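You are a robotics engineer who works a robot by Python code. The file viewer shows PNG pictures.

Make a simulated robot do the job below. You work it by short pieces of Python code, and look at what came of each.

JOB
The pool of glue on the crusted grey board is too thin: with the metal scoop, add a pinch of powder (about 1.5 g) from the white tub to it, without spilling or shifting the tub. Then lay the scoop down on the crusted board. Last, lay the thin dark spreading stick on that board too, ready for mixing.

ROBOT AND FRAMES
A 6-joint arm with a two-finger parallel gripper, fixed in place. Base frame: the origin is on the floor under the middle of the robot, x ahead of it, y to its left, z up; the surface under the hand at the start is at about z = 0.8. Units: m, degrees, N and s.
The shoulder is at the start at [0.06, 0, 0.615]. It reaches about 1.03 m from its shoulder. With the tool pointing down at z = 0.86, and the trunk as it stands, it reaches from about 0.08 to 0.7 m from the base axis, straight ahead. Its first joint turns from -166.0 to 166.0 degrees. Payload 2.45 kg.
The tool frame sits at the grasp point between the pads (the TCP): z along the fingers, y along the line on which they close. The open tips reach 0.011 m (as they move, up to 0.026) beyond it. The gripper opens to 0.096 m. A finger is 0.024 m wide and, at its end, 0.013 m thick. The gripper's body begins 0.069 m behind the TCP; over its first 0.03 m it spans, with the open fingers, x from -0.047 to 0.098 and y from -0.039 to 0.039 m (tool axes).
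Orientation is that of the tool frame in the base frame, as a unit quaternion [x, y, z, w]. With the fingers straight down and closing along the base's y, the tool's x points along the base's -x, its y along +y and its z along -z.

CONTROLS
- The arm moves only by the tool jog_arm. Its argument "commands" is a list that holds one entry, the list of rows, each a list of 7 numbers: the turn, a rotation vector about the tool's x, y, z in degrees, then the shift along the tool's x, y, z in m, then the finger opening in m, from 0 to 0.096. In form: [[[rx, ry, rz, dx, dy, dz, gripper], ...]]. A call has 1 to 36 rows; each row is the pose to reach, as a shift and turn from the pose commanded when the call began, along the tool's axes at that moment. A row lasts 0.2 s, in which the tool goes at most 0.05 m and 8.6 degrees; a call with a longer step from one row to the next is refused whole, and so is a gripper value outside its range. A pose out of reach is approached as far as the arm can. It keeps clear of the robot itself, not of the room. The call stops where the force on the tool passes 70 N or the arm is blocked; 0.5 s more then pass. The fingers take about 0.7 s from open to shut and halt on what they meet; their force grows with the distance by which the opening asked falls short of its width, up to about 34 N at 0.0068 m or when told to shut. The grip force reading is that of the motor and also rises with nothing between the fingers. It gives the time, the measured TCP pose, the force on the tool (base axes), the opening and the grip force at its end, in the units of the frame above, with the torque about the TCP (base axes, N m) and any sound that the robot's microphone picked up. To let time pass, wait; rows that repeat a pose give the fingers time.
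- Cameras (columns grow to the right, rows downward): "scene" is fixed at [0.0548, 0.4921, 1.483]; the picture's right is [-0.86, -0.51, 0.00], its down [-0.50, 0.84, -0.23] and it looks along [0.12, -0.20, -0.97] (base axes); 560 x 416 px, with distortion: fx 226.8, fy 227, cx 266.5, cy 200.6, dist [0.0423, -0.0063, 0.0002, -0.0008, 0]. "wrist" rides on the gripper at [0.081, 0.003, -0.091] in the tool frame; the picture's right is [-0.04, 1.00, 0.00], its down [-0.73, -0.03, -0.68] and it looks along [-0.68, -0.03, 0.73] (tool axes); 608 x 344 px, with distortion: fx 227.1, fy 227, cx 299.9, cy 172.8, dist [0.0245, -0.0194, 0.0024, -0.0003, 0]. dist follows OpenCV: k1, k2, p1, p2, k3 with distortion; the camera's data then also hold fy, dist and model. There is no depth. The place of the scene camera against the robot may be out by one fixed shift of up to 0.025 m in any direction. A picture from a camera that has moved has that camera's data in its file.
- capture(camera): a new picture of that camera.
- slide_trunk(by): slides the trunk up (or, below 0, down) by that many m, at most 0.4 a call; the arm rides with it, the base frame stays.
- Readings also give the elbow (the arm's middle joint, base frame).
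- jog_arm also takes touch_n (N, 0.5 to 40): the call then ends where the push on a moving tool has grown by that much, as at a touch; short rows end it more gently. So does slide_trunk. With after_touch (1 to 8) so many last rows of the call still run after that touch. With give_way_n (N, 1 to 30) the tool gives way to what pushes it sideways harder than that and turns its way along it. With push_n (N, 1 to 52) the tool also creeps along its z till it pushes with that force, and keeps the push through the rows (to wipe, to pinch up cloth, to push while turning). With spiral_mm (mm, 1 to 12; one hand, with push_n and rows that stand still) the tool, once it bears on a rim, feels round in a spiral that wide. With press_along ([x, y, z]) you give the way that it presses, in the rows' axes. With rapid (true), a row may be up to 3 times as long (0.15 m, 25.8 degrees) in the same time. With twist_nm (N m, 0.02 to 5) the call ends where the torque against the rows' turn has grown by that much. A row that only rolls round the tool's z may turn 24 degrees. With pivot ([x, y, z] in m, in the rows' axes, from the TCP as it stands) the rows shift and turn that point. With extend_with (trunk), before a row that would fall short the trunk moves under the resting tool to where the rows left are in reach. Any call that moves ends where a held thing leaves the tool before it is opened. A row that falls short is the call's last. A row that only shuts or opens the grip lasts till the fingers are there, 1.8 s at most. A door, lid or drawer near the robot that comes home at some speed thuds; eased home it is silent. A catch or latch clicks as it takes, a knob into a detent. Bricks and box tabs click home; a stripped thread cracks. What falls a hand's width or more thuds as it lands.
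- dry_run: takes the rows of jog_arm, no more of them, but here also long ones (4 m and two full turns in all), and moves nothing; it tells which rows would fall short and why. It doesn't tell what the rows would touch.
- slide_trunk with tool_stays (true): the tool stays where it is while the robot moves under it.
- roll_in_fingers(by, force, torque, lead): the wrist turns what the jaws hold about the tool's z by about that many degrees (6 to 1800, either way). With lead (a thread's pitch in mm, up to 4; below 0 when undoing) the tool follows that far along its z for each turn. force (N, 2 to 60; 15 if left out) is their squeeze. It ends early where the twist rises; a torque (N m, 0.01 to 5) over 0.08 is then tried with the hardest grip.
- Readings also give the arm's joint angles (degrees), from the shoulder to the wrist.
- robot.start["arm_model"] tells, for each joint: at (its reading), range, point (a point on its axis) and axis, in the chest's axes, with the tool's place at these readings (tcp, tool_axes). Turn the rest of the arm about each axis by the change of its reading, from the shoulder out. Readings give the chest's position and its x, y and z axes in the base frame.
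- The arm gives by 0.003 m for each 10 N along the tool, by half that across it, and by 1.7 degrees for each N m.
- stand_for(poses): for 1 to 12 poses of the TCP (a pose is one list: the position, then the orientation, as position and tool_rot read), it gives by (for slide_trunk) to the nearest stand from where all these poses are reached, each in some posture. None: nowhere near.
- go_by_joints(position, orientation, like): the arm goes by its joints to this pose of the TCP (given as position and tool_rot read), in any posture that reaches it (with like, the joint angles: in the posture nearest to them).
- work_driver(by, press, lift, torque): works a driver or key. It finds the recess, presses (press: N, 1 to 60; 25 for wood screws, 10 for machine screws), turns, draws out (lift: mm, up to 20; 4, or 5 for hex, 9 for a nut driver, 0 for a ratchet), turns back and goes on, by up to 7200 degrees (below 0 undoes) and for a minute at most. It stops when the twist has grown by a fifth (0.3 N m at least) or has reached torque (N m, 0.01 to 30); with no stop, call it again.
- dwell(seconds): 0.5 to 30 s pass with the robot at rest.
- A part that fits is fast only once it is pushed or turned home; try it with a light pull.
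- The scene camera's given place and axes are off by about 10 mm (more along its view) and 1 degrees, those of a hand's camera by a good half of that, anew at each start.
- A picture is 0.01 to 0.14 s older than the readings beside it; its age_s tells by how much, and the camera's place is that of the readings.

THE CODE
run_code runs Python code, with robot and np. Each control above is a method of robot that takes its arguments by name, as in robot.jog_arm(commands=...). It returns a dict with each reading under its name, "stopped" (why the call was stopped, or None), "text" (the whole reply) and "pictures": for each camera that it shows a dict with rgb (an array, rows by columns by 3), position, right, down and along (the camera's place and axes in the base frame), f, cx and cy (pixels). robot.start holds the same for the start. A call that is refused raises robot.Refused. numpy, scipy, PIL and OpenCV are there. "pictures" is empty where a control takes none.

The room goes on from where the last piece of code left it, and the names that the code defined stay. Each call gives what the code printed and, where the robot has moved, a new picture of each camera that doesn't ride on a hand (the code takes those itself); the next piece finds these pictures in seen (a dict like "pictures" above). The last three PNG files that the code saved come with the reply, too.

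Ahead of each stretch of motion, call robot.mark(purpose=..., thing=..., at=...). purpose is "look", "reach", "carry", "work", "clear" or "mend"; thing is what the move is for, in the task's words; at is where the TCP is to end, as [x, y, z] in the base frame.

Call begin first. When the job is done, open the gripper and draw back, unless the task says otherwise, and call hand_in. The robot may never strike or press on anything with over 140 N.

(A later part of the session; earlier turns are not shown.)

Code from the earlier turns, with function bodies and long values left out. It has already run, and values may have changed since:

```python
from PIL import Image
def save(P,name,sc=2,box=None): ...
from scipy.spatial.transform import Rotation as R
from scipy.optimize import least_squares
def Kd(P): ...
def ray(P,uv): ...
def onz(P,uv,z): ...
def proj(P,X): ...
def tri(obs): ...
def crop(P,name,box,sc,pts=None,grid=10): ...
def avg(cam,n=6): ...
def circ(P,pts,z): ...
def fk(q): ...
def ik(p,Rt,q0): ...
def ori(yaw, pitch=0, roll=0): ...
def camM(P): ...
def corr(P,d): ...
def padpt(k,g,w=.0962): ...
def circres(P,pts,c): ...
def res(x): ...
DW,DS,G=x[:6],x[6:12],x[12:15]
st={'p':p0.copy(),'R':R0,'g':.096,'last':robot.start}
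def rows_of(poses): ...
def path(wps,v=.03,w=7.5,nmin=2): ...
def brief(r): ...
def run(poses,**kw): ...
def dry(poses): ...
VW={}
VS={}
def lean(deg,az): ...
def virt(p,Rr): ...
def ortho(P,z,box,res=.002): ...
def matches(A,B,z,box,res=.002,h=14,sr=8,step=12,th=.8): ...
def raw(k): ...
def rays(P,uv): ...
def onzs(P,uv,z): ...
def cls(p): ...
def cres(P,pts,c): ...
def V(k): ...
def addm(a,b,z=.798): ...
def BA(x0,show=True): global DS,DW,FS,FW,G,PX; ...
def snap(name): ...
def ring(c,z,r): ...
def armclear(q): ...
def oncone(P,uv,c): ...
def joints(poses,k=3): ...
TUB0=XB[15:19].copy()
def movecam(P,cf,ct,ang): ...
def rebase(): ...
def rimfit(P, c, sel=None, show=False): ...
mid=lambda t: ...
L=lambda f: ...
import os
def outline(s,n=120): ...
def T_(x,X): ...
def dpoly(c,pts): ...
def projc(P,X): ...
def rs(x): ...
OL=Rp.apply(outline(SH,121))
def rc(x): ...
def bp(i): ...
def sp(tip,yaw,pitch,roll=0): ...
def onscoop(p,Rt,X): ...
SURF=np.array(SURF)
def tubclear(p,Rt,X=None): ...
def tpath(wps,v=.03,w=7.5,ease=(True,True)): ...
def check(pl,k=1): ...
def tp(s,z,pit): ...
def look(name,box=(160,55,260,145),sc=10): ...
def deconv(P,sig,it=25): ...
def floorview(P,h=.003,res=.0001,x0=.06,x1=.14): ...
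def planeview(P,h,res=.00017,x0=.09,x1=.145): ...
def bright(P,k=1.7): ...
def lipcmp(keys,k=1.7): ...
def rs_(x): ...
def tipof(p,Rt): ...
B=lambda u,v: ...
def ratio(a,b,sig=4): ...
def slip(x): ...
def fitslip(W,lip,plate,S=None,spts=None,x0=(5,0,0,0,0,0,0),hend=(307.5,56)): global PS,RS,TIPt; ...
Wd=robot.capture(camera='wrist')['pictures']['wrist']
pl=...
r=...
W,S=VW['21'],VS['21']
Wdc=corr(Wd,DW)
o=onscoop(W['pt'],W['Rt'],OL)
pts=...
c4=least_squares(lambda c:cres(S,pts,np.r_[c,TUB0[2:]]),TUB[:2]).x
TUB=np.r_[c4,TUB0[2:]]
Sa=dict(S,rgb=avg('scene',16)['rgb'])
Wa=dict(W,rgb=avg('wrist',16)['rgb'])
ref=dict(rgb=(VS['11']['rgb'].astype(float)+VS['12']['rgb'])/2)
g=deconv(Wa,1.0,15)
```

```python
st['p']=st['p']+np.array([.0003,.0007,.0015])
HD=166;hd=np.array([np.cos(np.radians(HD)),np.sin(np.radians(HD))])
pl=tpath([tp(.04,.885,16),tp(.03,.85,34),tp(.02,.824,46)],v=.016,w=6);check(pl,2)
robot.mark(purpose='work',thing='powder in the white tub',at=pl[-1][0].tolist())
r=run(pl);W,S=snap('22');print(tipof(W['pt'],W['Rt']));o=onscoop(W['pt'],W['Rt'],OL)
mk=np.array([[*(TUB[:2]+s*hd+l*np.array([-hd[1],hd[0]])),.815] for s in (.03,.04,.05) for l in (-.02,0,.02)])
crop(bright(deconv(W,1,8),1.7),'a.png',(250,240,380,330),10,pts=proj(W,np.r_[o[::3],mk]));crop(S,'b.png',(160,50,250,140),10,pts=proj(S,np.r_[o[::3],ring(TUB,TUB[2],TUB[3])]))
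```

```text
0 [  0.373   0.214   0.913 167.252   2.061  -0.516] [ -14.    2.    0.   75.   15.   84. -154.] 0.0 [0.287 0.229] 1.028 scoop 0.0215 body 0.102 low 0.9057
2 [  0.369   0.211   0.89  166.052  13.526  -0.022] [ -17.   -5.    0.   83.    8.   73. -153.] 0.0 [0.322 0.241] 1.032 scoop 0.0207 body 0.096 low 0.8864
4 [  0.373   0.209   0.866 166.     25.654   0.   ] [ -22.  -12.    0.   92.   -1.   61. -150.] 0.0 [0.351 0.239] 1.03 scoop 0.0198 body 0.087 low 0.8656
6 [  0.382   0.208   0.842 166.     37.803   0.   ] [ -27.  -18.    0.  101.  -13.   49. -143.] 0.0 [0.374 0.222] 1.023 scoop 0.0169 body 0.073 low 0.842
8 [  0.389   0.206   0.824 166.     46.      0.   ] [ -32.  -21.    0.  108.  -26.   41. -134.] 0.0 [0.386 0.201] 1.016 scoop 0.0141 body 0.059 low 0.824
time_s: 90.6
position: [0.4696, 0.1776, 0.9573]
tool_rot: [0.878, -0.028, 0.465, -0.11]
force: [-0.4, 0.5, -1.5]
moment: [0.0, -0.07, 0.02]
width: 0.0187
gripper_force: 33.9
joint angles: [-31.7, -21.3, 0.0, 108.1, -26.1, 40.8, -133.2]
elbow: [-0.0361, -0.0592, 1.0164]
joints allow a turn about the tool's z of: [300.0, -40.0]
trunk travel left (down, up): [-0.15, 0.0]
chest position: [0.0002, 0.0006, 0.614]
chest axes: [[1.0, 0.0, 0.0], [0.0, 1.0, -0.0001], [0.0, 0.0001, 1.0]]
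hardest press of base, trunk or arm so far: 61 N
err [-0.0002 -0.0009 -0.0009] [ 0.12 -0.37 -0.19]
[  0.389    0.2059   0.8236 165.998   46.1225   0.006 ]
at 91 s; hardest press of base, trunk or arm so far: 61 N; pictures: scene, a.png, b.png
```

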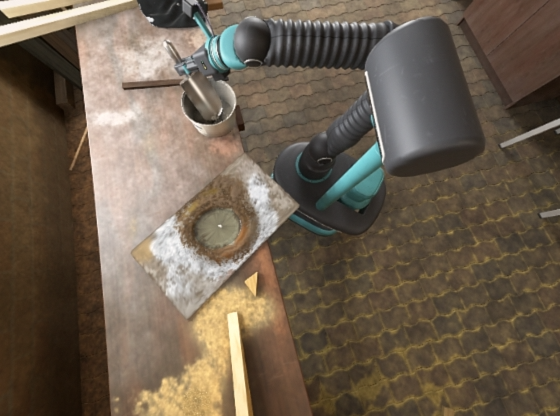

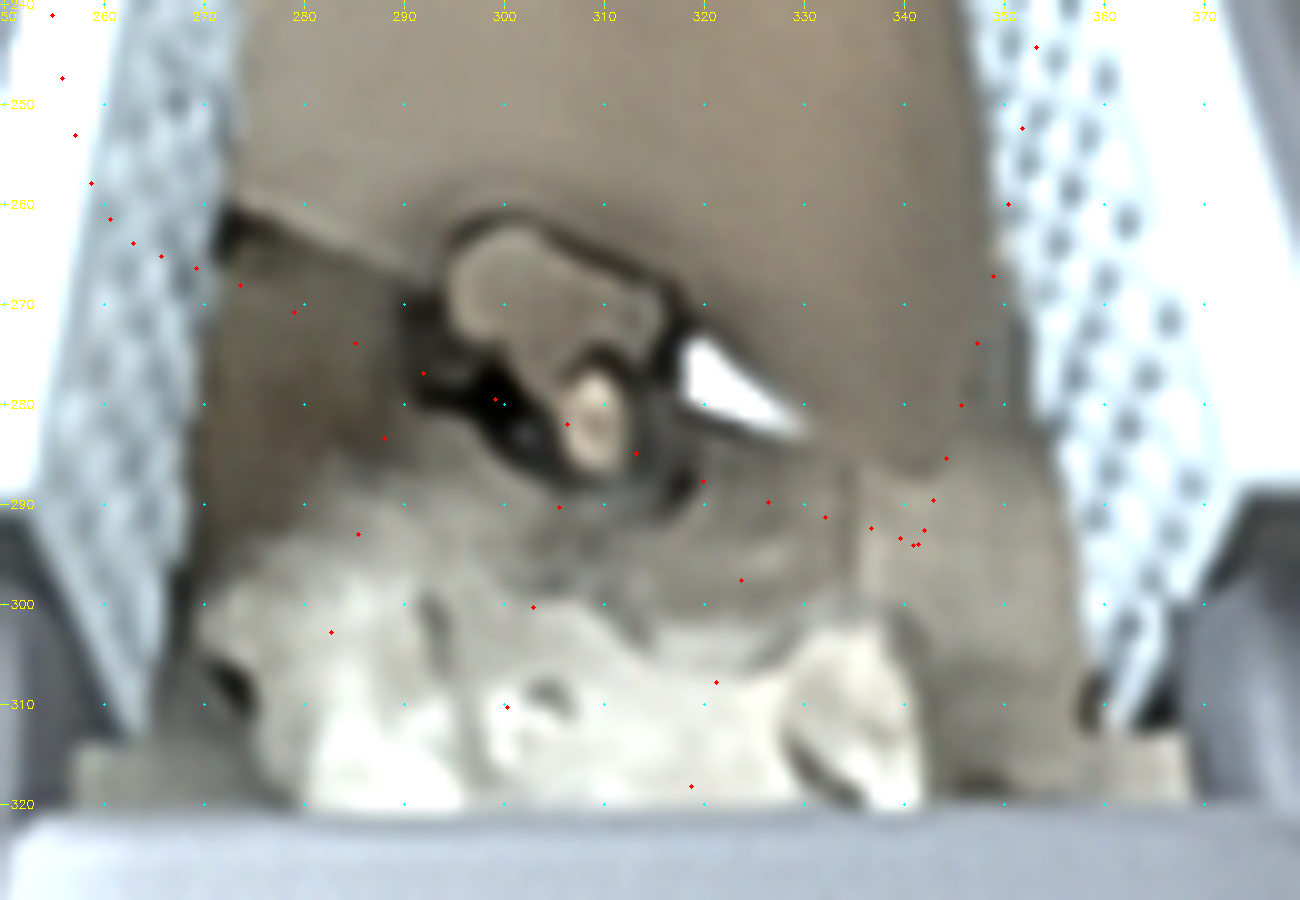

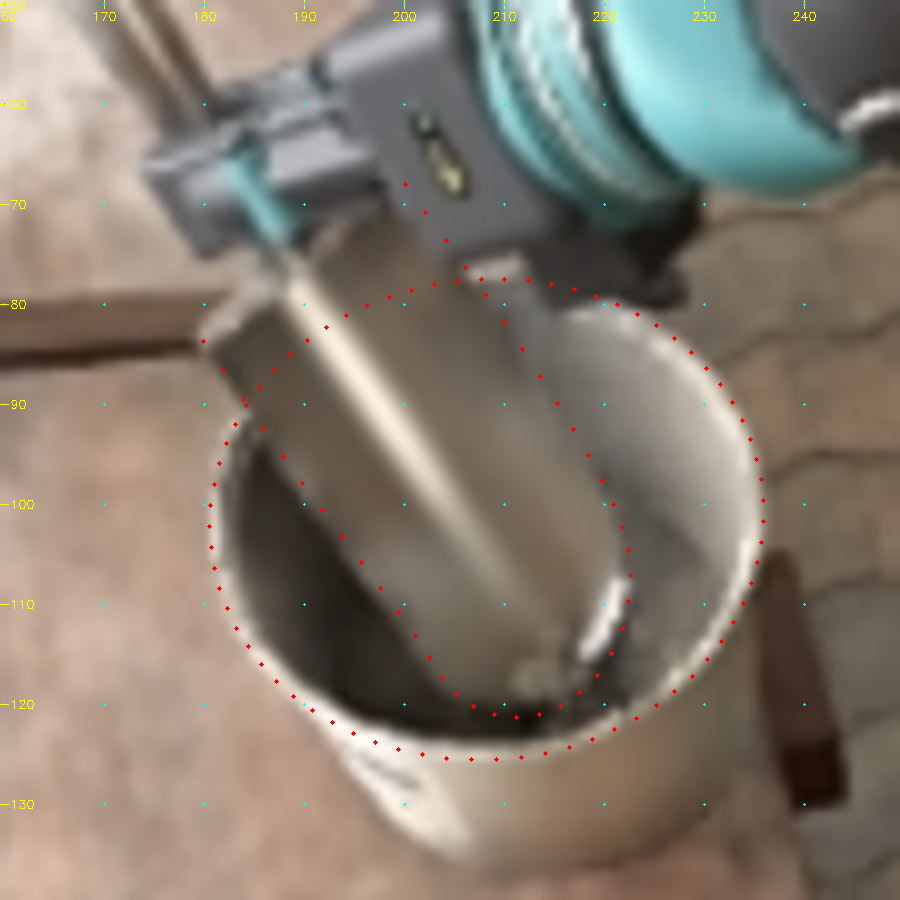

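```python
fitslip(W,[(273,259.8),(288,267),(319,280),(330,283.5),(341,287),(348,265)],[(294,196.5),(325,205)],S,[(180,83.5),(190,99),(203,117),(211,120.7),(220,115.5),(222.3,106),(215,90)],x0=(15,0,0,5,0,0,0))
pl=tpath([tp(.022,.814,48),tp(.032,.8112,44.5),tp(.051,.8118,39)],v=.007,w=3.5);check(pl,2)
robot.mark(purpose='work',thing='powder in the white tub',at=pl[-1][0].tolist())
r=run(pl);print(tipof(np.array(r['position']),R.from_quat(r['tool_rot'])))
Wd=robot.capture(camera='wrist')['pictures']['wrist'];crop(bright(Wd,1.6),'c.png',(220,190,400,344),5,grid=0)
pl=tpath([tp(.054,.822,35.5),tp(.056,.84,28.5),tp(.057,.86,20.5),tp(.055,.882,11.5),tp(.047,.917,-1),tp(.044,.935,-7)],v=.012,w=4.5);check(pl,3)
if not r['stopped']:
    robot.mark(purpose='work',thing='powder in the white tub',at=pl[-1][0].tolist())
    r=run(pl);W,S=look('23')
```

```text
[16.0675  0.0009  0.0015  5.2134 -1.1519  0.8497 -0.0045] [ 0.4  0.3 -0.2 -0.1 -0.7 -0.9  0.8  1.4 -1.4 -0.5 -0.2 -0.6  0.1  0.6 -0.6 -0.5  0.1  0.9  1.5  1.  -1.2  0.6 -0. ]
tip [  0.3955   0.207    0.8197 164.5086  48.6306  -0.573 ]
0 [  0.393   0.207   0.818 165.166  48.454  -0.323] [ -32.  -21.    0.  108.  -25.   41. -134.] 0.0 [0.387 0.199] 1.016 scoop 0.0118 body 0.057 low 0.8179
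2 [  0.381   0.208   0.812 166.     46.219   0.   ] [ -31.  -22.    0.  109.  -22.   42. -136.] 0.0 [0.388 0.197] 1.015 scoop 0.0118 body 0.05 low 0.8119
4 [  0.368   0.211   0.811 166.     41.598   0.   ] [ -30.  -21.    0.  107.  -17.   45. -139.] 0.0 [0.385 0.2  ] 1.017 scoop 0.011 body 0.048 low 0.8113
6 [  0.359   0.213   0.812 166.     39.      0.   ] [ -30.  -20.    0.  107.  -14.   47. -141.] 0.0 [0.384 0.202] 1.018 scoop 0.0095 body 0.047 low 0.8118
time_s: 92.6
position: [0.4556, 0.1815, 0.9344]
tool_rot: [0.911, -0.035, 0.39, -0.127]
force: [0.7, -0.7, -0.7]
moment: [-0.03, -0.02, -0.04]
width: 0.0187
gripper_force: 34.3
joint angles: [-30.0, -20.6, 0.0, 107.2, -14.6, 46.7, -140.1]
elbow: [-0.0316, -0.0544, 1.0187]
joints allow a turn about the tool's z of: [310.0, -30.0]
trunk travel left (down, up): [-0.15, 0.0]
chest position: [0.0002, 0.0006, 0.614]
chest axes: [[1.0, 0.0, 0.0], [0.0, 1.0, -0.0001], [0.0, 0.0001, 1.0]]
hardest press of base, trunk or arm so far: 61 N
err [ 0.0005 -0.0004 -0.0005] [ 0.   -0.31 -0.04]
[  0.3597   0.2131   0.8108 165.8923  39.2998  -0.1001]
0 [  0.357   0.214   0.817 166.     37.265   0.   ] [ -29.  -20.    0.  105.  -12.   49. -142.] 0.0 [0.382 0.207] 1.019 scoop 0.0087 body 0.051 low 0.817
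3 [  0.353   0.215   0.85  166.     24.367   0.   ] [ -22.  -13.    0.   95.    2.   62. -151.] 0.0 [0.356 0.231] 1.029 scoop 0.0098 body 0.073 low 0.8493
6 [  0.355   0.214   0.884 166.     10.852   0.   ] [ -16.   -5.    0.   84.   11.   76. -154.] 0.0 [0.321 0.236] 1.032 scoop 0.0122 body 0.089 low 0.8793
9 [  0.363   0.212   0.919 166.     -1.672   0.   ] [ -12.    4.    0.   74.   18.   90. -153.] 0.0 [0.28  0.227] 1.027 scoop 0.0199 body 0.105 low 0.9071
11 [  0.365   0.212   0.935 166.     -7.      0.   ] [ -11.    7.    0.   69.   21.   96. -152.] 0.0 [0.264 0.221] 1.022 scoop 0.0243 body 0.111 low 0.9109
time_s: 96.3
position: [0.5182, 0.1656, 0.9467]
tool_rot: [0.974, -0.119, 0.011, -0.193]
force: [-0.9, 0.4, -1.1]
moment: [-0.01, -0.07, 0.02]
width: 0.0187
gripper_force: 34.0
joint angles: [-10.5, 6.6, 0.0, 69.8, 20.9, 95.2, -152.3]
elbow: [0.1452, 0.0194, 1.0259]
joints allow a turn about the tool's z of: [320.0, -20.0]
trunk travel left (down, up): [-0.15, 0.0]
chest position: [0.0002, 0.0006, 0.614]
chest axes: [[1.0, 0.0, -0.0001], [0.0, 1.0, -0.0001], [0.0001, 0.0001, 1.0]]
hardest press of base, trunk or arm so far: 61 N
err [ 0.0004 -0.0007 -0.0009] [ 0.31 -0.38 -0.3 ]
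tip [  0.3655   0.2125   0.9358 165.9589  -6.9957  -0.3217]
at 96 s; hardest press of base, trunk or arm so far: 61 N; pictures: scene, c.png, a.png, b.png
```

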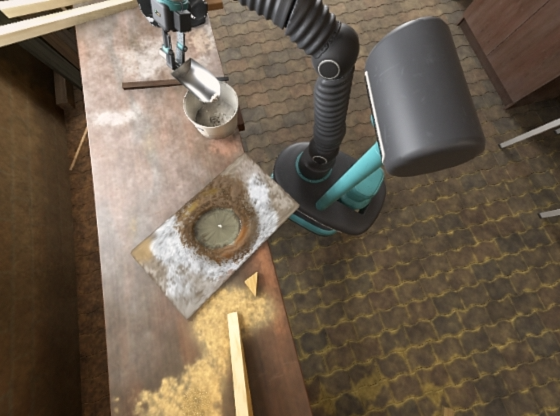

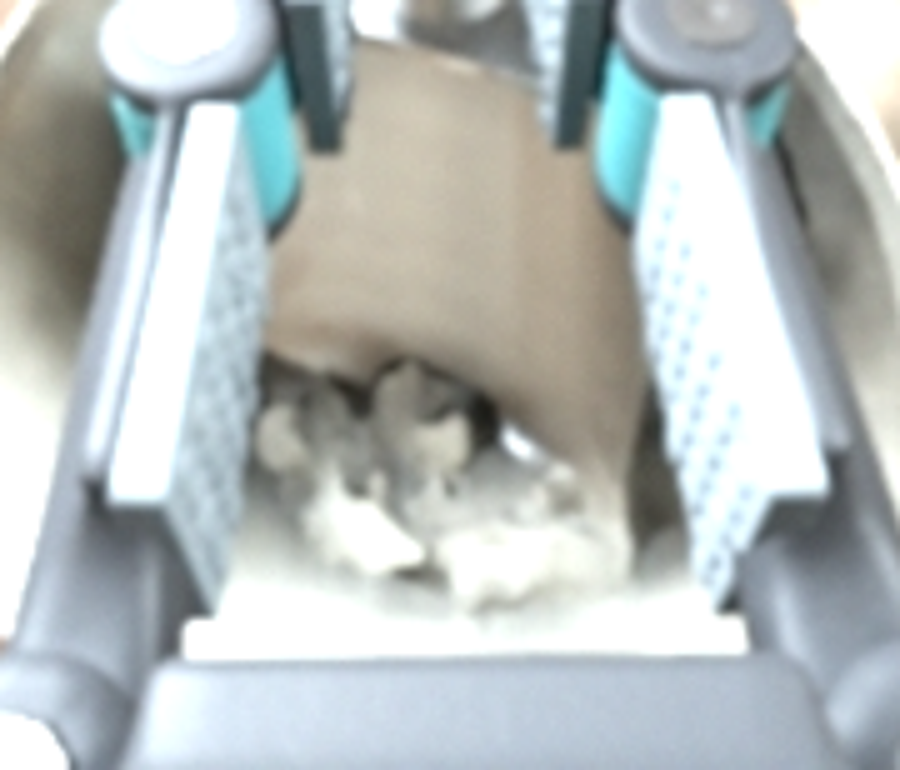

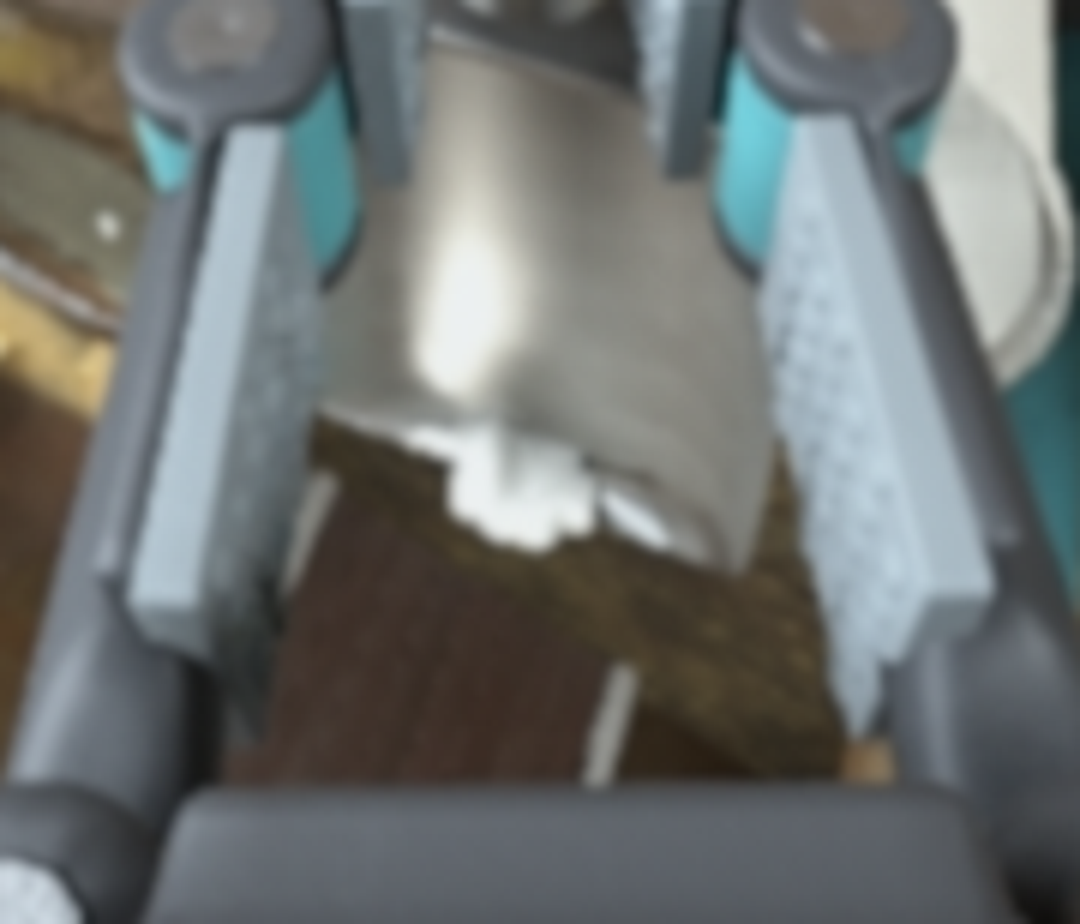

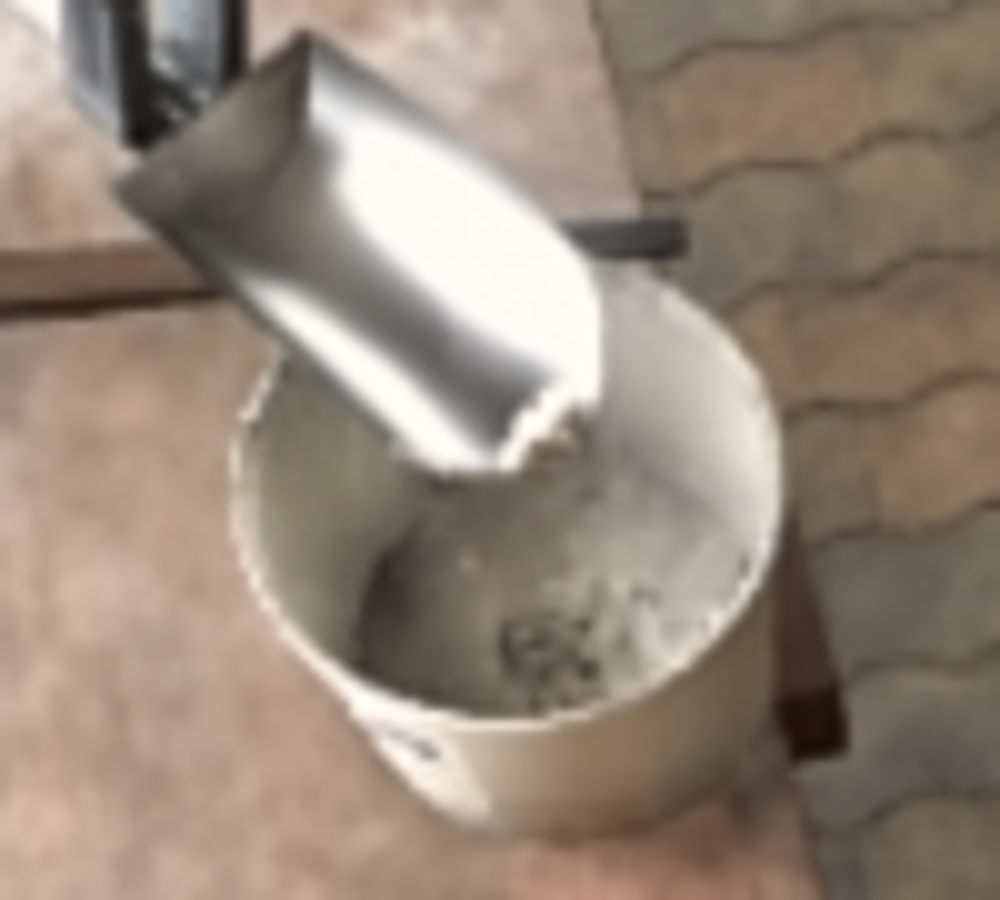

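```python
pts=[(182.7,103),(184.6,112.5),(190,121),(200,126.6),(210,127.6),(221,125.5),(231,118.5),(238,103),(236.3,93.5),(231,86.3),(224,82)]
c5=least_squares(lambda c:cres(S,pts,np.r_[c,TUB0[2:]]),TUB[:2]).x;print(c5,c5-TUB0[:2]);TUB=np.r_[c5,TUB0[2:]];rim=TUB.copy()
fitslip(W,[(273,258.5),(288,264.5),(321,277),(332,282),(341,285.5),(348,265)],[(294,195.5),(325,204.5)],S,[(171.3,73.5),(186,87),(202,101),(209,102.3),(218.5,96),(220,87),(213,75.5),(190.5,57.7)],x0=(16,0,0,5,0,0,0))
crop(S,'a.png',(160,50,250,140),11,pts=proj(S,np.r_[onscoop(W['pt'],W['Rt'],OL)[::2],ring(TUB,TUB[2],TUB[3])]))
w1=[[.325,.33,.925,178,-5,0],[.262,.45,.885,190,3,0],[.24,.485,.848,195,22,0],[.237,.488,.832,197,55,0]]
pl=tpath(w1,v=.024,w=6);check(pl,3);dry(pl)
q=np.array([-85,-5,0,105,-80,55,-85.])
for pit,z in ((75,.83),(95,.832),(105,.836),(113,.846)):
    p,Rr,_=sp([.237,.51,z],200,pit);q,e=ik(p,Rr,q);print(pit,q.round(0),e.__round__(1),fk(q)[3],onscoop(p,Rr,SURF)[:,2].min())
```

```text
[0.3994 0.2033] [-0.0075  0.0031]
[16.9211  0.0011  0.0014  4.5424 -1.3025  0.5999 -0.0881] [-0.   0.6  0.8 -0.7 -1.  -1.1  1.3  1.2 -1.7 -0.5  0.4  0.1  0.1 -0.4  0.4 -0.3 -0.1  0.5  1.1  1.4  0.9 -1.3  0.4 -0.1]
tip [  0.3659   0.2132   0.9336 165.7747  -6.1486  -0.9851]
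0 [  0.363   0.221   0.933 166.739  -6.144  -0.593] [ -12.    7.    0.   69.   21.   96. -152.] 0.0 [0.256 0.217] 1.022 scoop 0.0245 body 0.111 low 0.9106
3 [  0.346   0.277   0.93  172.532  -5.772  -0.18 ] [ -21.    9.    0.   66.   20.   95. -149.] 0.0 [0.24 0.2 ] 1.018 scoop 0.0235 body 0.11 low 0.9088
6 [  0.324   0.333   0.925 178.272  -4.951   0.   ] [ -30.   12.    0.   63.   18.   94. -146.] 0.0 [0.222 0.186] 1.013 scoop 0.0394 body 0.105 low 0.9053
9 [  0.296   0.391   0.911 183.819  -2.77    0.   ] [ -39.   14.    0.   61.   17.   91. -144.] 0.0 [0.209 0.176] 1.007 scoop 0.0883 body 0.104 low 0.897
12 [  0.267   0.442   0.89  189.063   1.835   0.   ] [ -47.   16.    0.   61.   13.   86. -143.] 0.0 [0.205 0.176] 1.004 scoop 0.1452 body 0.133 low 0.8822
15 [  0.243   0.481   0.855 194.155  16.493   0.   ] [ -57.   12.    0.   68.    3.   71. -142.] 0.0 [0.237 0.205] 1.014 scoop 0.1938 body 0.17 low 0.8522
18 [  0.238   0.487   0.839 196.175  34.793   0.   ] [ -65.    3.    0.   80.  -14.   56. -136.] 0.0 [0.283 0.243] 1.027 scoop 0.2046 body 0.183 low 0.8387
21 [  0.237   0.488   0.832 196.983  52.257   0.   ] [ -74.   -5.    0.   92.  -40.   46. -119.] 0.0 [0.315 0.268] 1.032 scoop 0.2094 body 0.192 low 0.8321
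22 [  0.237   0.488   0.832 197.     55.      0.   ] [ -76.   -6.    0.   94.  -45.   45. -115.] 0.0 [0.318 0.271] 1.032 scoop 0.2101 body 0.193 low 0.832
23 every row is in reach
75 [-86.  -9.   0. 105. -82.  44. -88.] 0.0 [0.0852 0.362  1.0283] 0.83
95 [ -95.  -10.    0.  118. -112.   59.  -68.] 0.0 [0.0325 0.3428 0.9523] 0.8319987131837395
105 [ -97.   -9.    0.  123. -123.   68.  -62.] 0.0 [0.0164 0.337  0.9111] 0.8359961786504795
113 [ -99.   -8.    0.  127. -130.   75.  -60.] 0.0 [0.009  0.3343 0.8833] 0.8459942310265076
at 96 s; hardest press of base, trunk or arm so far: 61 N; pictures: scene, a.png
```

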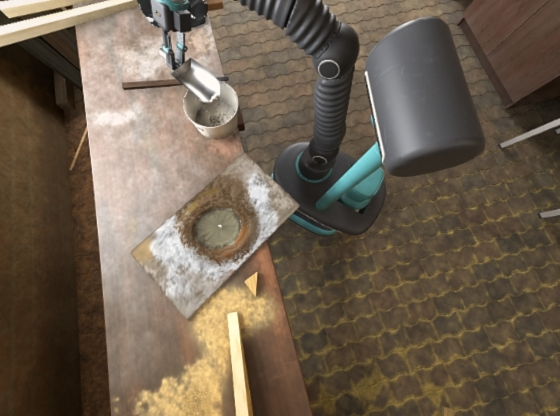

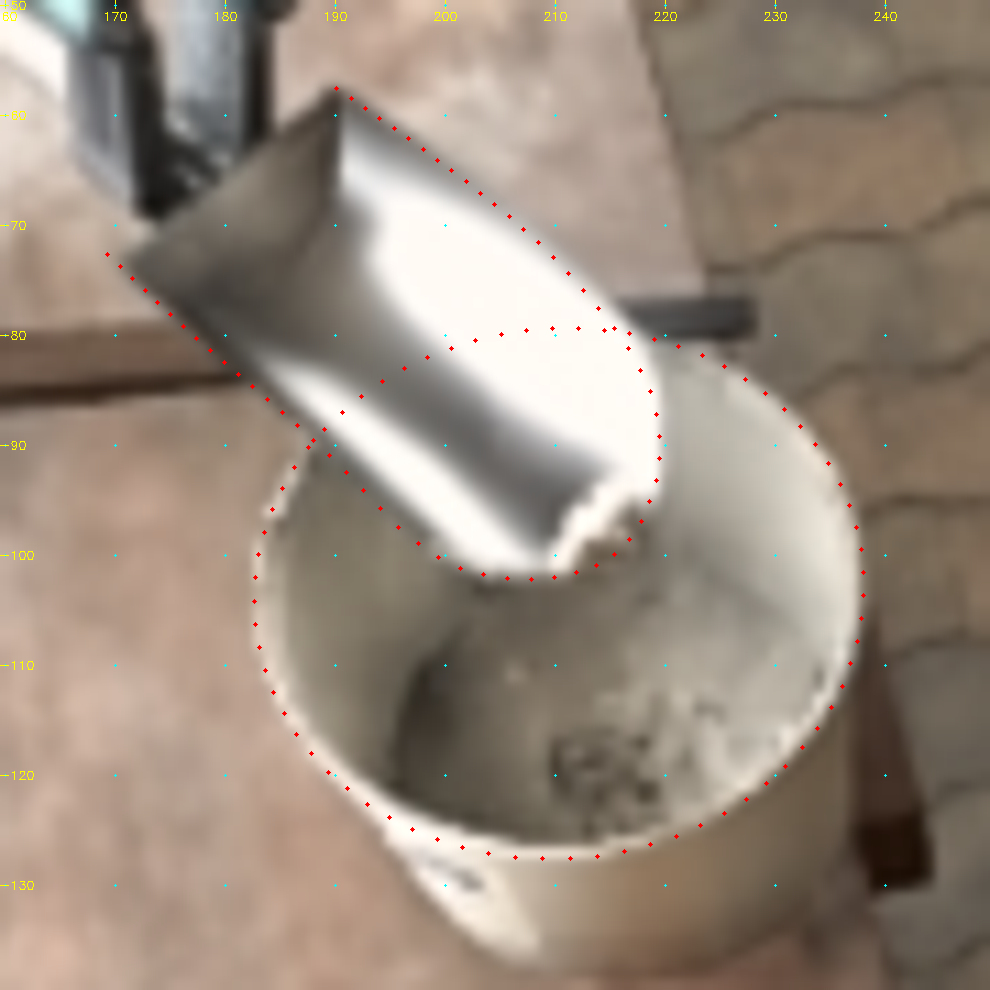

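```python
w1=[[.325,.33,.942,178,-10,0],[.255,.46,.905,190,-4,0]]
pl=tpath(w1,v=.022,w=6);print(min(tubclear(p,Rr) for p,Rr,_ in pl))
robot.mark(purpose='carry',thing='powder in the metal scoop',at=pl[-1][0].tolist())
r=run(pl);W,S=snap('24');crop(S,'c.png',(165,185,235,240),14,grid=0)
pl=tpath([[.238,.486,.852,195,20,0],[.236,.488,.833,197,55,0],[.236,.492,.83,198,72,0],[.237,.508,.833,200,95,0],[.237,.514,.838,200,108,0]],v=.02,w=4.5);print(len(pl))
d=robot.dry_run(commands=[rows_of(pl)])['text'];print(d)
if 'every row is in reach' in d and not r['stopped']:
    robot.mark(purpose='work',thing='powder into the pool of glue',at=pl[-1][0].tolist())
    r=run(pl);W,S=look('25',box=(170,185,260,265),sc=11)
```

```text
0.025225783233103444
time_s: 99.9
position: [0.413, 0.4793, 0.9249]
tool_rot: [0.978, 0.095, -0.011, -0.185]
force: [-0.9, 0.1, -0.2]
moment: [0.0, -0.06, -0.03]
width: 0.0187
gripper_force: 33.7
joint angles: [-47.5, 20.1, 0.0, 54.6, 16.6, 91.4, -140.9]
elbow: [0.1846, 0.1331, 0.9913]
joints allow a turn about the tool's z of: [310.0, -30.0]
trunk travel left (down, up): [-0.15, 0.0]
chest position: [0.0002, 0.0007, 0.614]
chest axes: [[1.0, 0.0, -0.0001], [0.0, 1.0, -0.0003], [0.0001, 0.0003, 1.0]]
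hardest press of base, trunk or arm so far: 61 N
err [ 0.0011 -0.0012 -0.001 ] [ 0.25 -0.3   0.08]
27
would fall short: row 15, 16, 17, 18, 19, 20, 21, 22, 23, 24, 25, 26, 27 (row 15: the arm would meet the robot's body; short by 0.006 m and 2.0 degrees; another posture of the arm reaches the last pose; with extend_with the robot looks for a place from which the rows are in reach)
at 100 s; hardest press of base, trunk or arm so far: 61 N; pictures: scene, c.png
```

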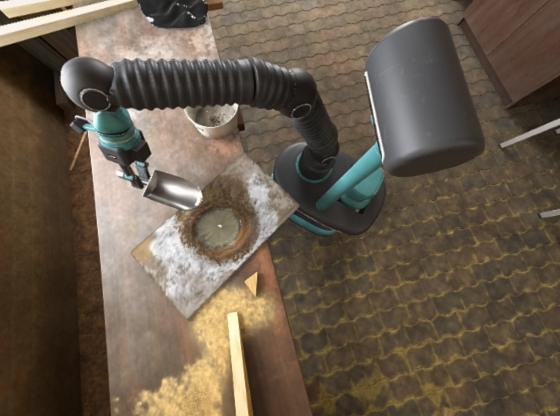

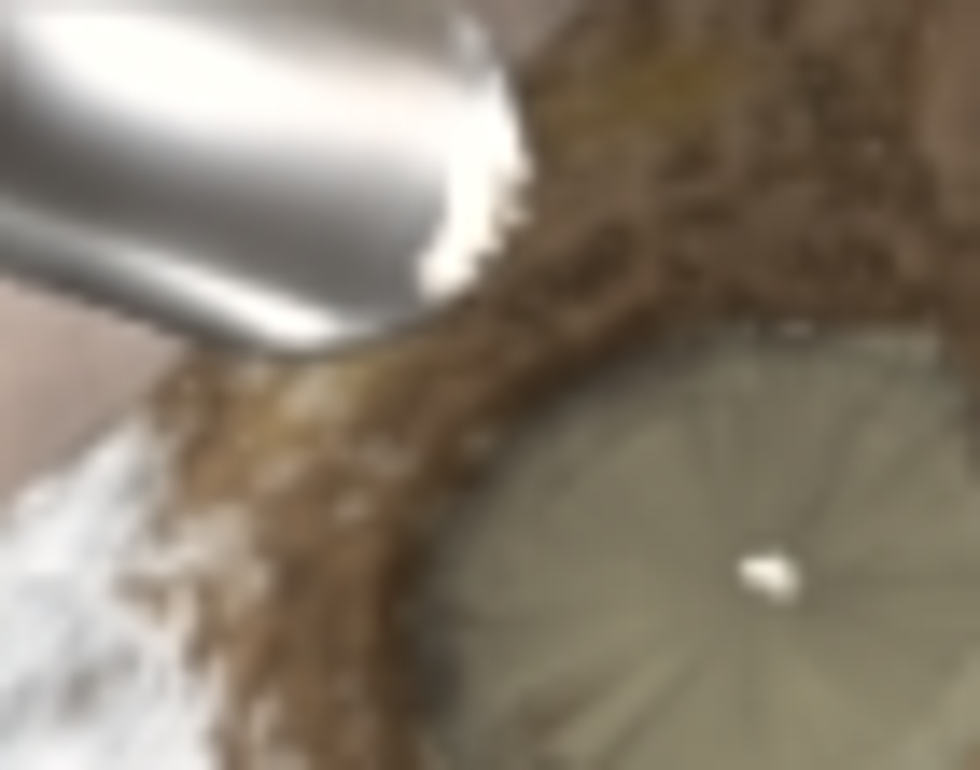

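```python
def pourpath(y0,y1): return tpath([[.238,.488,.852,(190+y0)/2,20,0],[.236,.492,.831,y0,55,0],[.236,.496,.828,y0,72,0],[.237,.508,.831,(y0+y1)/2,95,0],[.237,.514,.838,y1,108,0]],v=.02,w=4.5)
for y0,y1 in ((190,195),(182,190),(175,180),(165,165)):
    pl=pourpath(y0,y1);print(y0,y1);dry(pl);check(pl,9)
```

```text
190 195
27 would fall short: row 15, 16, 17, 18, 19, 20, 21, 22, 23, 24, 25, 26, 27 (row 15: the arm would meet the robot's body; short by 0.014 m and 5.0 degrees; another posture of the arm reaches the last pose; with extend_with the robot looks for a place from which the rows are in reach)
0 [  0.253   0.463   0.899 190.     -2.032   0.   ] [ -49.   20.    0.   55.   15.   90. -141.] 0.0 [0.184 0.164] 0.992 scoop 0.17 body 0.154 low 0.8867
9 [  0.237   0.49    0.839 190.     36.882   0.   ] [ -68.    2.    0.   81.  -23.   57. -126.] 0.0 [0.289 0.251] 1.028 scoop 0.2023 body 0.185 low 0.8387
18 [  0.236   0.498   0.828 190.131  76.222   0.   ] [-90.  -7.   0. 104. -84.  58. -84.] 0.0 [0.321 0.298] 1.032 scoop 0.2257 body 0.221 low 0.8281
26 [  0.237   0.514   0.838 195.    108.      0.   ] [-100.   -5.    0.  121. -122.   76.  -64.] 0.0 [0.318 0.304] 1.032 scoop 0.2455 body 0.247 low 0.838
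182 190
27 would fall short: row 14, 15, 16, 17, 18, 19, 20, 21, 22, 23, 24, 25, 26, 27 (row 14: the arm would meet the robot's body; short by 0.007 m and 2.0 degrees; another posture of the arm reaches the last pose; with extend_with the robot looks for a place from which the rows are in reach)
0 [  0.253   0.463   0.899 189.634  -2.045   0.   ] [ -49.   19.    0.   55.   15.   90. -140.] 0.0 [0.185 0.164] 0.993 scoop 0.1694 body 0.154 low 0.8866
9 [  0.237   0.49    0.839 183.491  36.823   0.   ] [ -69.    2.    0.   81.  -28.   60. -117.] 0.0 [0.291 0.256] 1.029 scoop 0.1941 body 0.184 low 0.8387
18 [  0.236   0.498   0.828 182.232  76.451   0.   ] [-93.  -3.   0. 101. -83.  68. -83.] 0.0 [0.313 0.305] 1.032 scoop 0.2267 body 0.233 low 0.8281
26 [  0.237   0.514   0.838 190.    108.      0.   ] [-101.   -2.    0.  118. -118.   81.  -67.] 0.0 [0.313 0.31 ] 1.031 scoop 0.248 body 0.258 low 0.838
175 180
27 would fall short: row 15, 16, 17, 18, 19, 20, 21, 22, 23, 24, 25, 26, 27 (row 15: the arm would meet the robot's body; short by 0.013 m and 5.0 degrees; another posture of the arm reaches the last pose; with extend_with the robot looks for a place from which the rows are in reach)
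0 [  0.253   0.463   0.9   189.333  -2.107   0.   ] [ -48.   19.    0.   56.   15.   90. -140.] 0.0 [0.185 0.165] 0.993 scoop 0.1688 body 0.153 low 0.8866
9 [  0.237   0.49    0.839 178.008  35.982   0.   ] [ -70.    2.    0.   81.  -31.   64. -111.] 0.0 [0.29  0.258] 1.029 scoop 0.1857 body 0.184 low 0.8392
18 [  0.236   0.497   0.828 175.101  75.681  -0.   ] [-94.   0.   0.  97. -82.  76. -82.] 0.0 [0.306 0.308] 1.03 scoop 0.2268 body 0.242 low 0.8281
26 [  0.237   0.514   0.838 180.    108.      0.   ] [-102.    4.    0.  111. -113.   90.  -72.] 0.0 [0.306 0.318] 1.026 scoop 0.2528 body 0.28 low 0.838
165 165
28 every row is in reach
0 [  0.253   0.463   0.9   188.988  -2.289   0.   ] [ -48.   19.    0.   56.   15.   90. -140.] 0.0 [0.186 0.165] 0.994 scoop 0.168 body 0.152 low 0.8867
9 [  0.237   0.49    0.841 171.372  32.939   0.   ] [ -69.    2.    0.   80.  -31.   68. -106.] 0.0 [0.288 0.256] 1.028 scoop 0.1736 body 0.181 low 0.8411
18 [  0.236   0.496   0.828 165.     71.373   0.   ] [-93.   4.   0.  90. -77.  85. -83.] 0.0 [0.297 0.306] 1.026 scoop 0.2204 body 0.249 low 0.828
27 [  0.237   0.514   0.838 165.    108.      0.   ] [-102.   14.    0.   98. -108.  102.  -80.] 0.0 [0.298 0.319] 1.008 scoop 0.2596 body 0.311 low 0.838
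at 100 s; hardest press of base, trunk or arm so far: 61 N; pictures: scene
```

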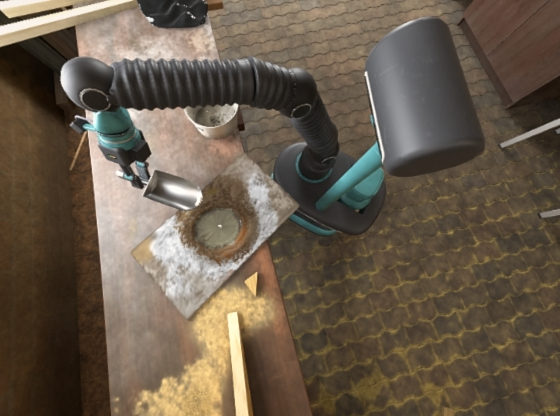

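```python
pl=tpath([[.238,.484,.852,176,20,0],[.236,.484,.831,162,55,0],[.236,.487,.828,162,72,0],[.237,.498,.831,162,95,0],[.237,.503,.838,162,108,0]],v=.02,w=4.5)
q=np.array(st['last']['joint angles'])
for p,Rr,_ in pl: q,e=ik(p,Rr,q)
print(q.round(0),fk(q)[3])
d=robot.dry_run(commands=[rows_of(pl)])['text'];print(d)
if 'every row is in reach' in d and fk(q)[3][2]>.89:
    robot.mark(purpose='work',thing='powder into the pool of glue',at=pl[-1][0].tolist())
    r=run(pl);W,S=look('25',box=(170,185,260,265),sc=11)
```

```text
[-102.   15.    0.   98. -107.  104.  -81.] [-0.0468  0.5036  0.8991]
every row is in reach
time_s: 105.9
position: [0.1615, 0.5194, 0.9744]
tool_rot: [0.566, 0.069, 0.821, 0.032]
force: [-0.3, -0.2, -1.3]
moment: [0.02, 0.07, 0.03]
width: 0.0187
gripper_force: 33.6
joint angles: [-101.9, 14.6, 0.0, 97.9, -106.7, 104.0, -80.1]
elbow: [0.0308, 0.1396, 1.0068]
joints allow a turn about the tool's z of: [250.0, -90.0]
trunk travel left (down, up): [-0.15, 0.0]
chest position: [0.0002, 0.0007, 0.614]
chest axes: [[1.0, 0.0, 0.0], [0.0, 1.0, -0.0004], [0.0, 0.0004, 1.0]]
hardest press of base, trunk or arm so far: 61 N
err [ 0.0015 -0.0012 -0.0023] [0.08 0.07 0.07]
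tip [  0.2395   0.5032   0.8379 161.861  107.8012  -0.1544]
at 106 s; hardest press of base, trunk or arm so far: 61 N; pictures: scene, a.png, b.png
```

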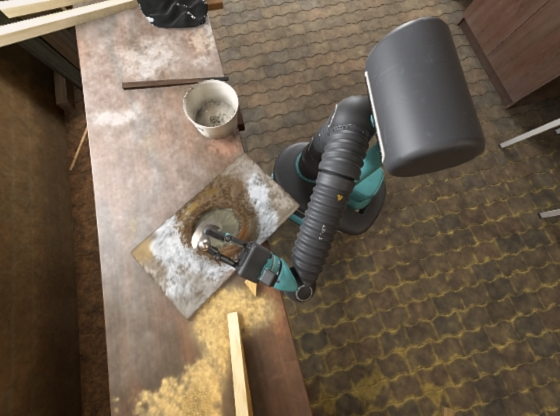

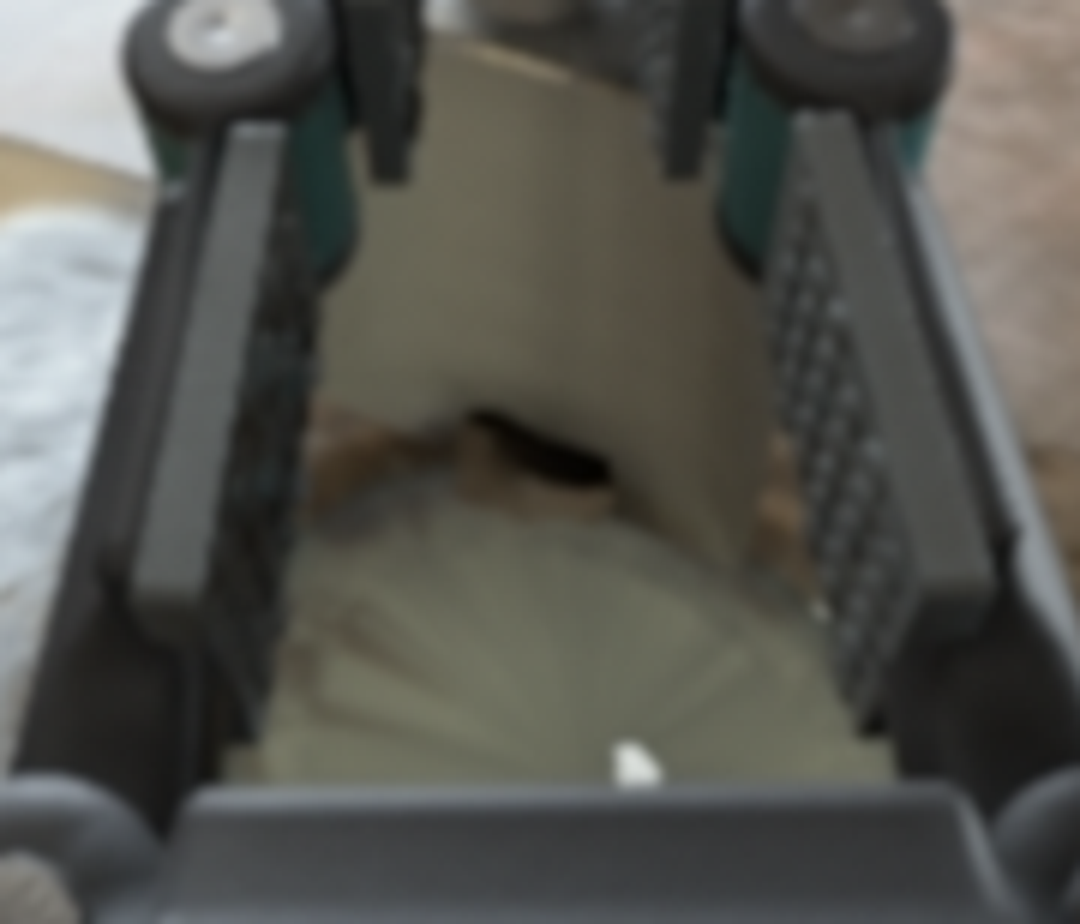

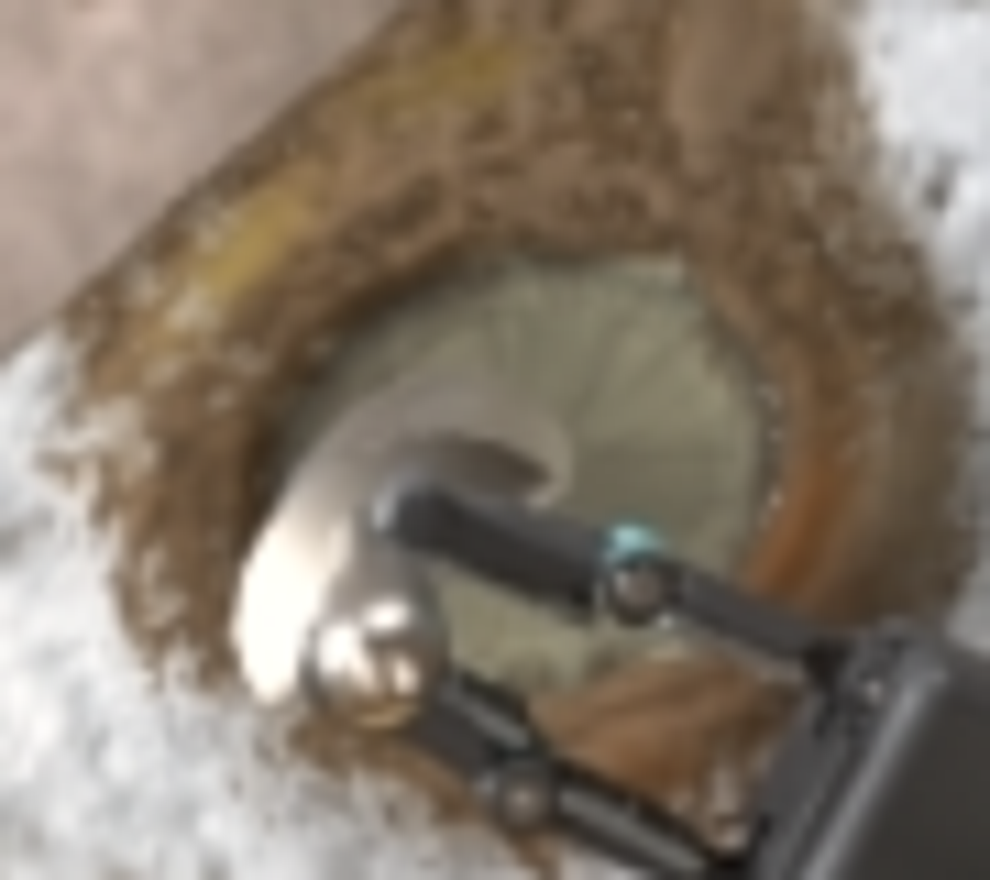

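```python
E=onzs(VS['0'],[(268,247),(290,330),(305,400),(243,148),(224,76)],.799);print(E)
e0,e1=E[3,:2],E[1,:2];en=np.array([(e1-e0)[1],-(e1-e0)[0]]);en/=np.linalg.norm(en);print(en)
OB=[[*(e0+t*(e1-e0)+d*en),.8] for t in np.linspace(-.6,1.5,110) for d in np.arange(0,.3,.01)]+[[*B(u,v),.806] for u in np.arange(0,.43,.01) for v in np.arange(0,.24,.01)]
OB+=[list(p) for p in onzs(VS['0'],[(244.5,281),(257,272),(255.5,296)],.82)]+[list(p) for p in onzs(VS['0'],[(228+.09*k+j,312+k) for k in range(0,100,4) for j in (0,10)],.84)]
OB=np.array(OB);print(onzs(VS['0'],[(244.5,281),(257,272),(255.5,296),(232,312)],.82))
def roomclear(q):
    p,Rr,el,wr=fk(q);z=Rr.apply([0,0,1]);out=[]
    for a,b,rad in ((p-.069*z,wr,.055),(wr,el,.06),(np.array([.06,0,.615]),el,.06)):
        t=np.clip((OB-a)@(b-a)/((b-a)@(b-a)),0,1);out.append(np.linalg.norm(OB-a-t[:,None]*(b-a),axis=1).min()-rad)
    return np.round(out,3)
print('now',roomclear(st['last']['joint angles']),'earlier',roomclear([-96.3,-7.5,0,125.6,-130.3,78.5,-56]))
for yaw in (162,172,180):
    for pit,z in ((116,.845),(122,.855),(128,.87)):
        pose=sp([.235,.497,z],yaw,pit);q,e=ik(pose[0],pose[1],st['last']['joint angles']);print(yaw,pit,q.round(0),fk(q)[3],roomclear(q),robot.dry_run(commands=[rows_of([pose])])['text'][:70])
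crop(bright(deconv(VW['25'],1,10),2),'a.png',(260,240,360,325),12)
```

```text
[[ 0.0581  0.4612  0.799 ]
 [-0.0957  0.6118  0.799 ]
 [-0.1972  0.7224  0.799 ]
 [ 0.2786  0.239   0.799 ]
 [ 0.4708  0.0485  0.799 ]]
[0.7056 0.7086]
[[0.0673 0.5683 0.82  ]
 [0.0506 0.5327 0.82  ]
 [0.0237 0.5848 0.82  ]
 [0.0557 0.6462 0.82  ]]
now [0.05  0.045 0.163] earlier [0.029 0.024 0.243]
162 116 [-103.   16.    0.  101. -113.  108.  -81.] [-0.0544  0.4994  0.8679] [0.03  0.025 0.159] every row is in reach
162 122 [-103.   17.    0.  103. -118.  110.  -83.] [-0.0552  0.4997  0.8489] [0.015 0.011 0.154] every row is in reach
162 128 [-103.   17.    0.  104. -123.  111.  -85.] [-0.0531  0.499   0.835 ] [0.005 0.001 0.151] every row is in reach
172 116 [-104.    9.    0.  110. -116.  101.  -76.] [-0.0504  0.4491  0.8679] [0.046 0.048 0.186] every row is in reach
172 122 [-104.   10.    0.  111. -121.  104.  -77.] [-0.0512  0.4492  0.8489] [0.034 0.037 0.182] every row is in reach
172 128 [-104.   11.    0.  113. -126.  106.  -79.] [-0.0491  0.4489  0.835 ] [0.026 0.03  0.178] every row is in reach
180 116 [-104.    4.    0.  116. -119.   96.  -72.] [-0.0409  0.4099  0.8679] [0.054 0.055 0.206] every row is in reach
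180 122 [-104.    5.    0.  118. -124.   99.  -72.] [-0.0418  0.4099  0.8489] [0.045 0.045 0.201] every row is in reach
180 128 [-104.    6.    0.  119. -129.  102.  -73.] [-0.0396  0.4099  0.835 ] [0.038 0.036 0.198] every row is in reach
at 106 s; hardest press of base, trunk or arm so far: 61 N; pictures: scene, a.png
```

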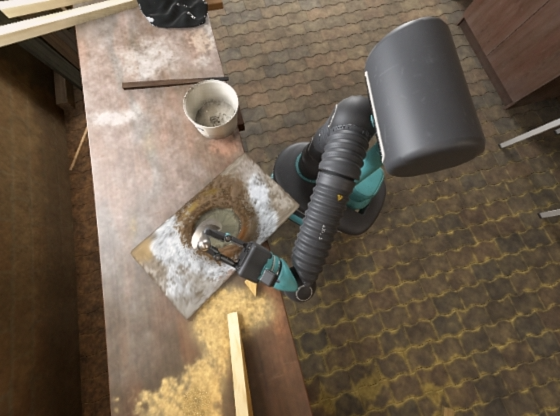

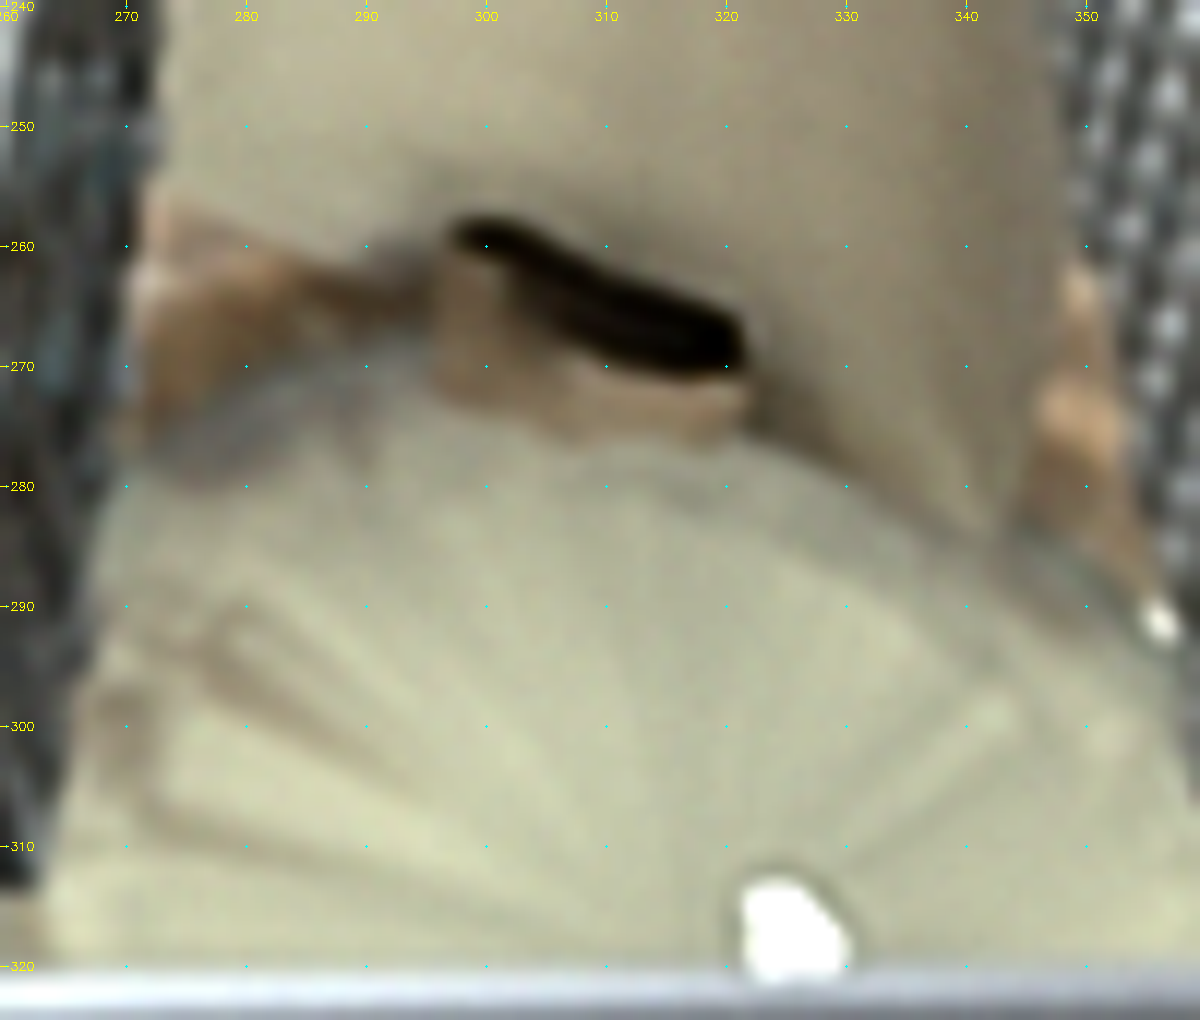

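```python
pl=tpath([[.234,.497,.84,176,114,0],[.232,.495,.86,180,126,0]],v=.02,w=4)
q=np.array(st['last']['joint angles']);cl=[]
for p,Rr,_ in pl: q,e=ik(p,Rr,q);cl.append(roomclear(q).min())
print(cl)
d=robot.dry_run(commands=[rows_of(pl)])['text'];print(d)
if 'every row is in reach' in d and min(cl)>.03:
    robot.mark(purpose='work',thing='powder into the pool of glue',at=pl[-1][0].tolist())
    r=run(pl);W,S=look('26',box=(170,185,260,265),sc=11)
```

```text
[np.float64(0.05), np.float64(0.054), np.float64(0.057), np.float64(0.056), np.float64(0.053), np.float64(0.05), np.float64(0.046), np.float64(0.041), np.float64(0.038)]
every row is in reach
time_s: 108.1
position: [0.1152, 0.4875, 0.9675]
tool_rot: [0.411, 0.17, 0.893, -0.068]
force: [-0.8, -0.1, -1.4]
moment: [0.01, 0.05, 0.01]
width: 0.0187
gripper_force: 33.8
joint angles: [-104.2, 6.3, 0.0, 119.4, -127.2, 102.3, -72.3]
elbow: [0.0389, 0.0817, 1.024]
joints allow a turn about the tool's z of: [240.0, -100.0]
trunk travel left (down, up): [-0.15, 0.0]
chest position: [0.0002, 0.0007, 0.614]
chest axes: [[1.0, 0.0, 0.0], [0.0, 1.0, -0.0004], [0.0, 0.0004, 1.0]]
hardest press of base, trunk or arm so far: 61 N
err [ 0.0009 -0.0004 -0.0002] [-0.08 -0.33 -0.19]
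tip [  0.2334   0.4945   0.8598 179.6468 126.0466  -0.0044]
at 109 s; hardest press of base, trunk or arm so far: 61 N; pictures: scene, a.png, b.png
```

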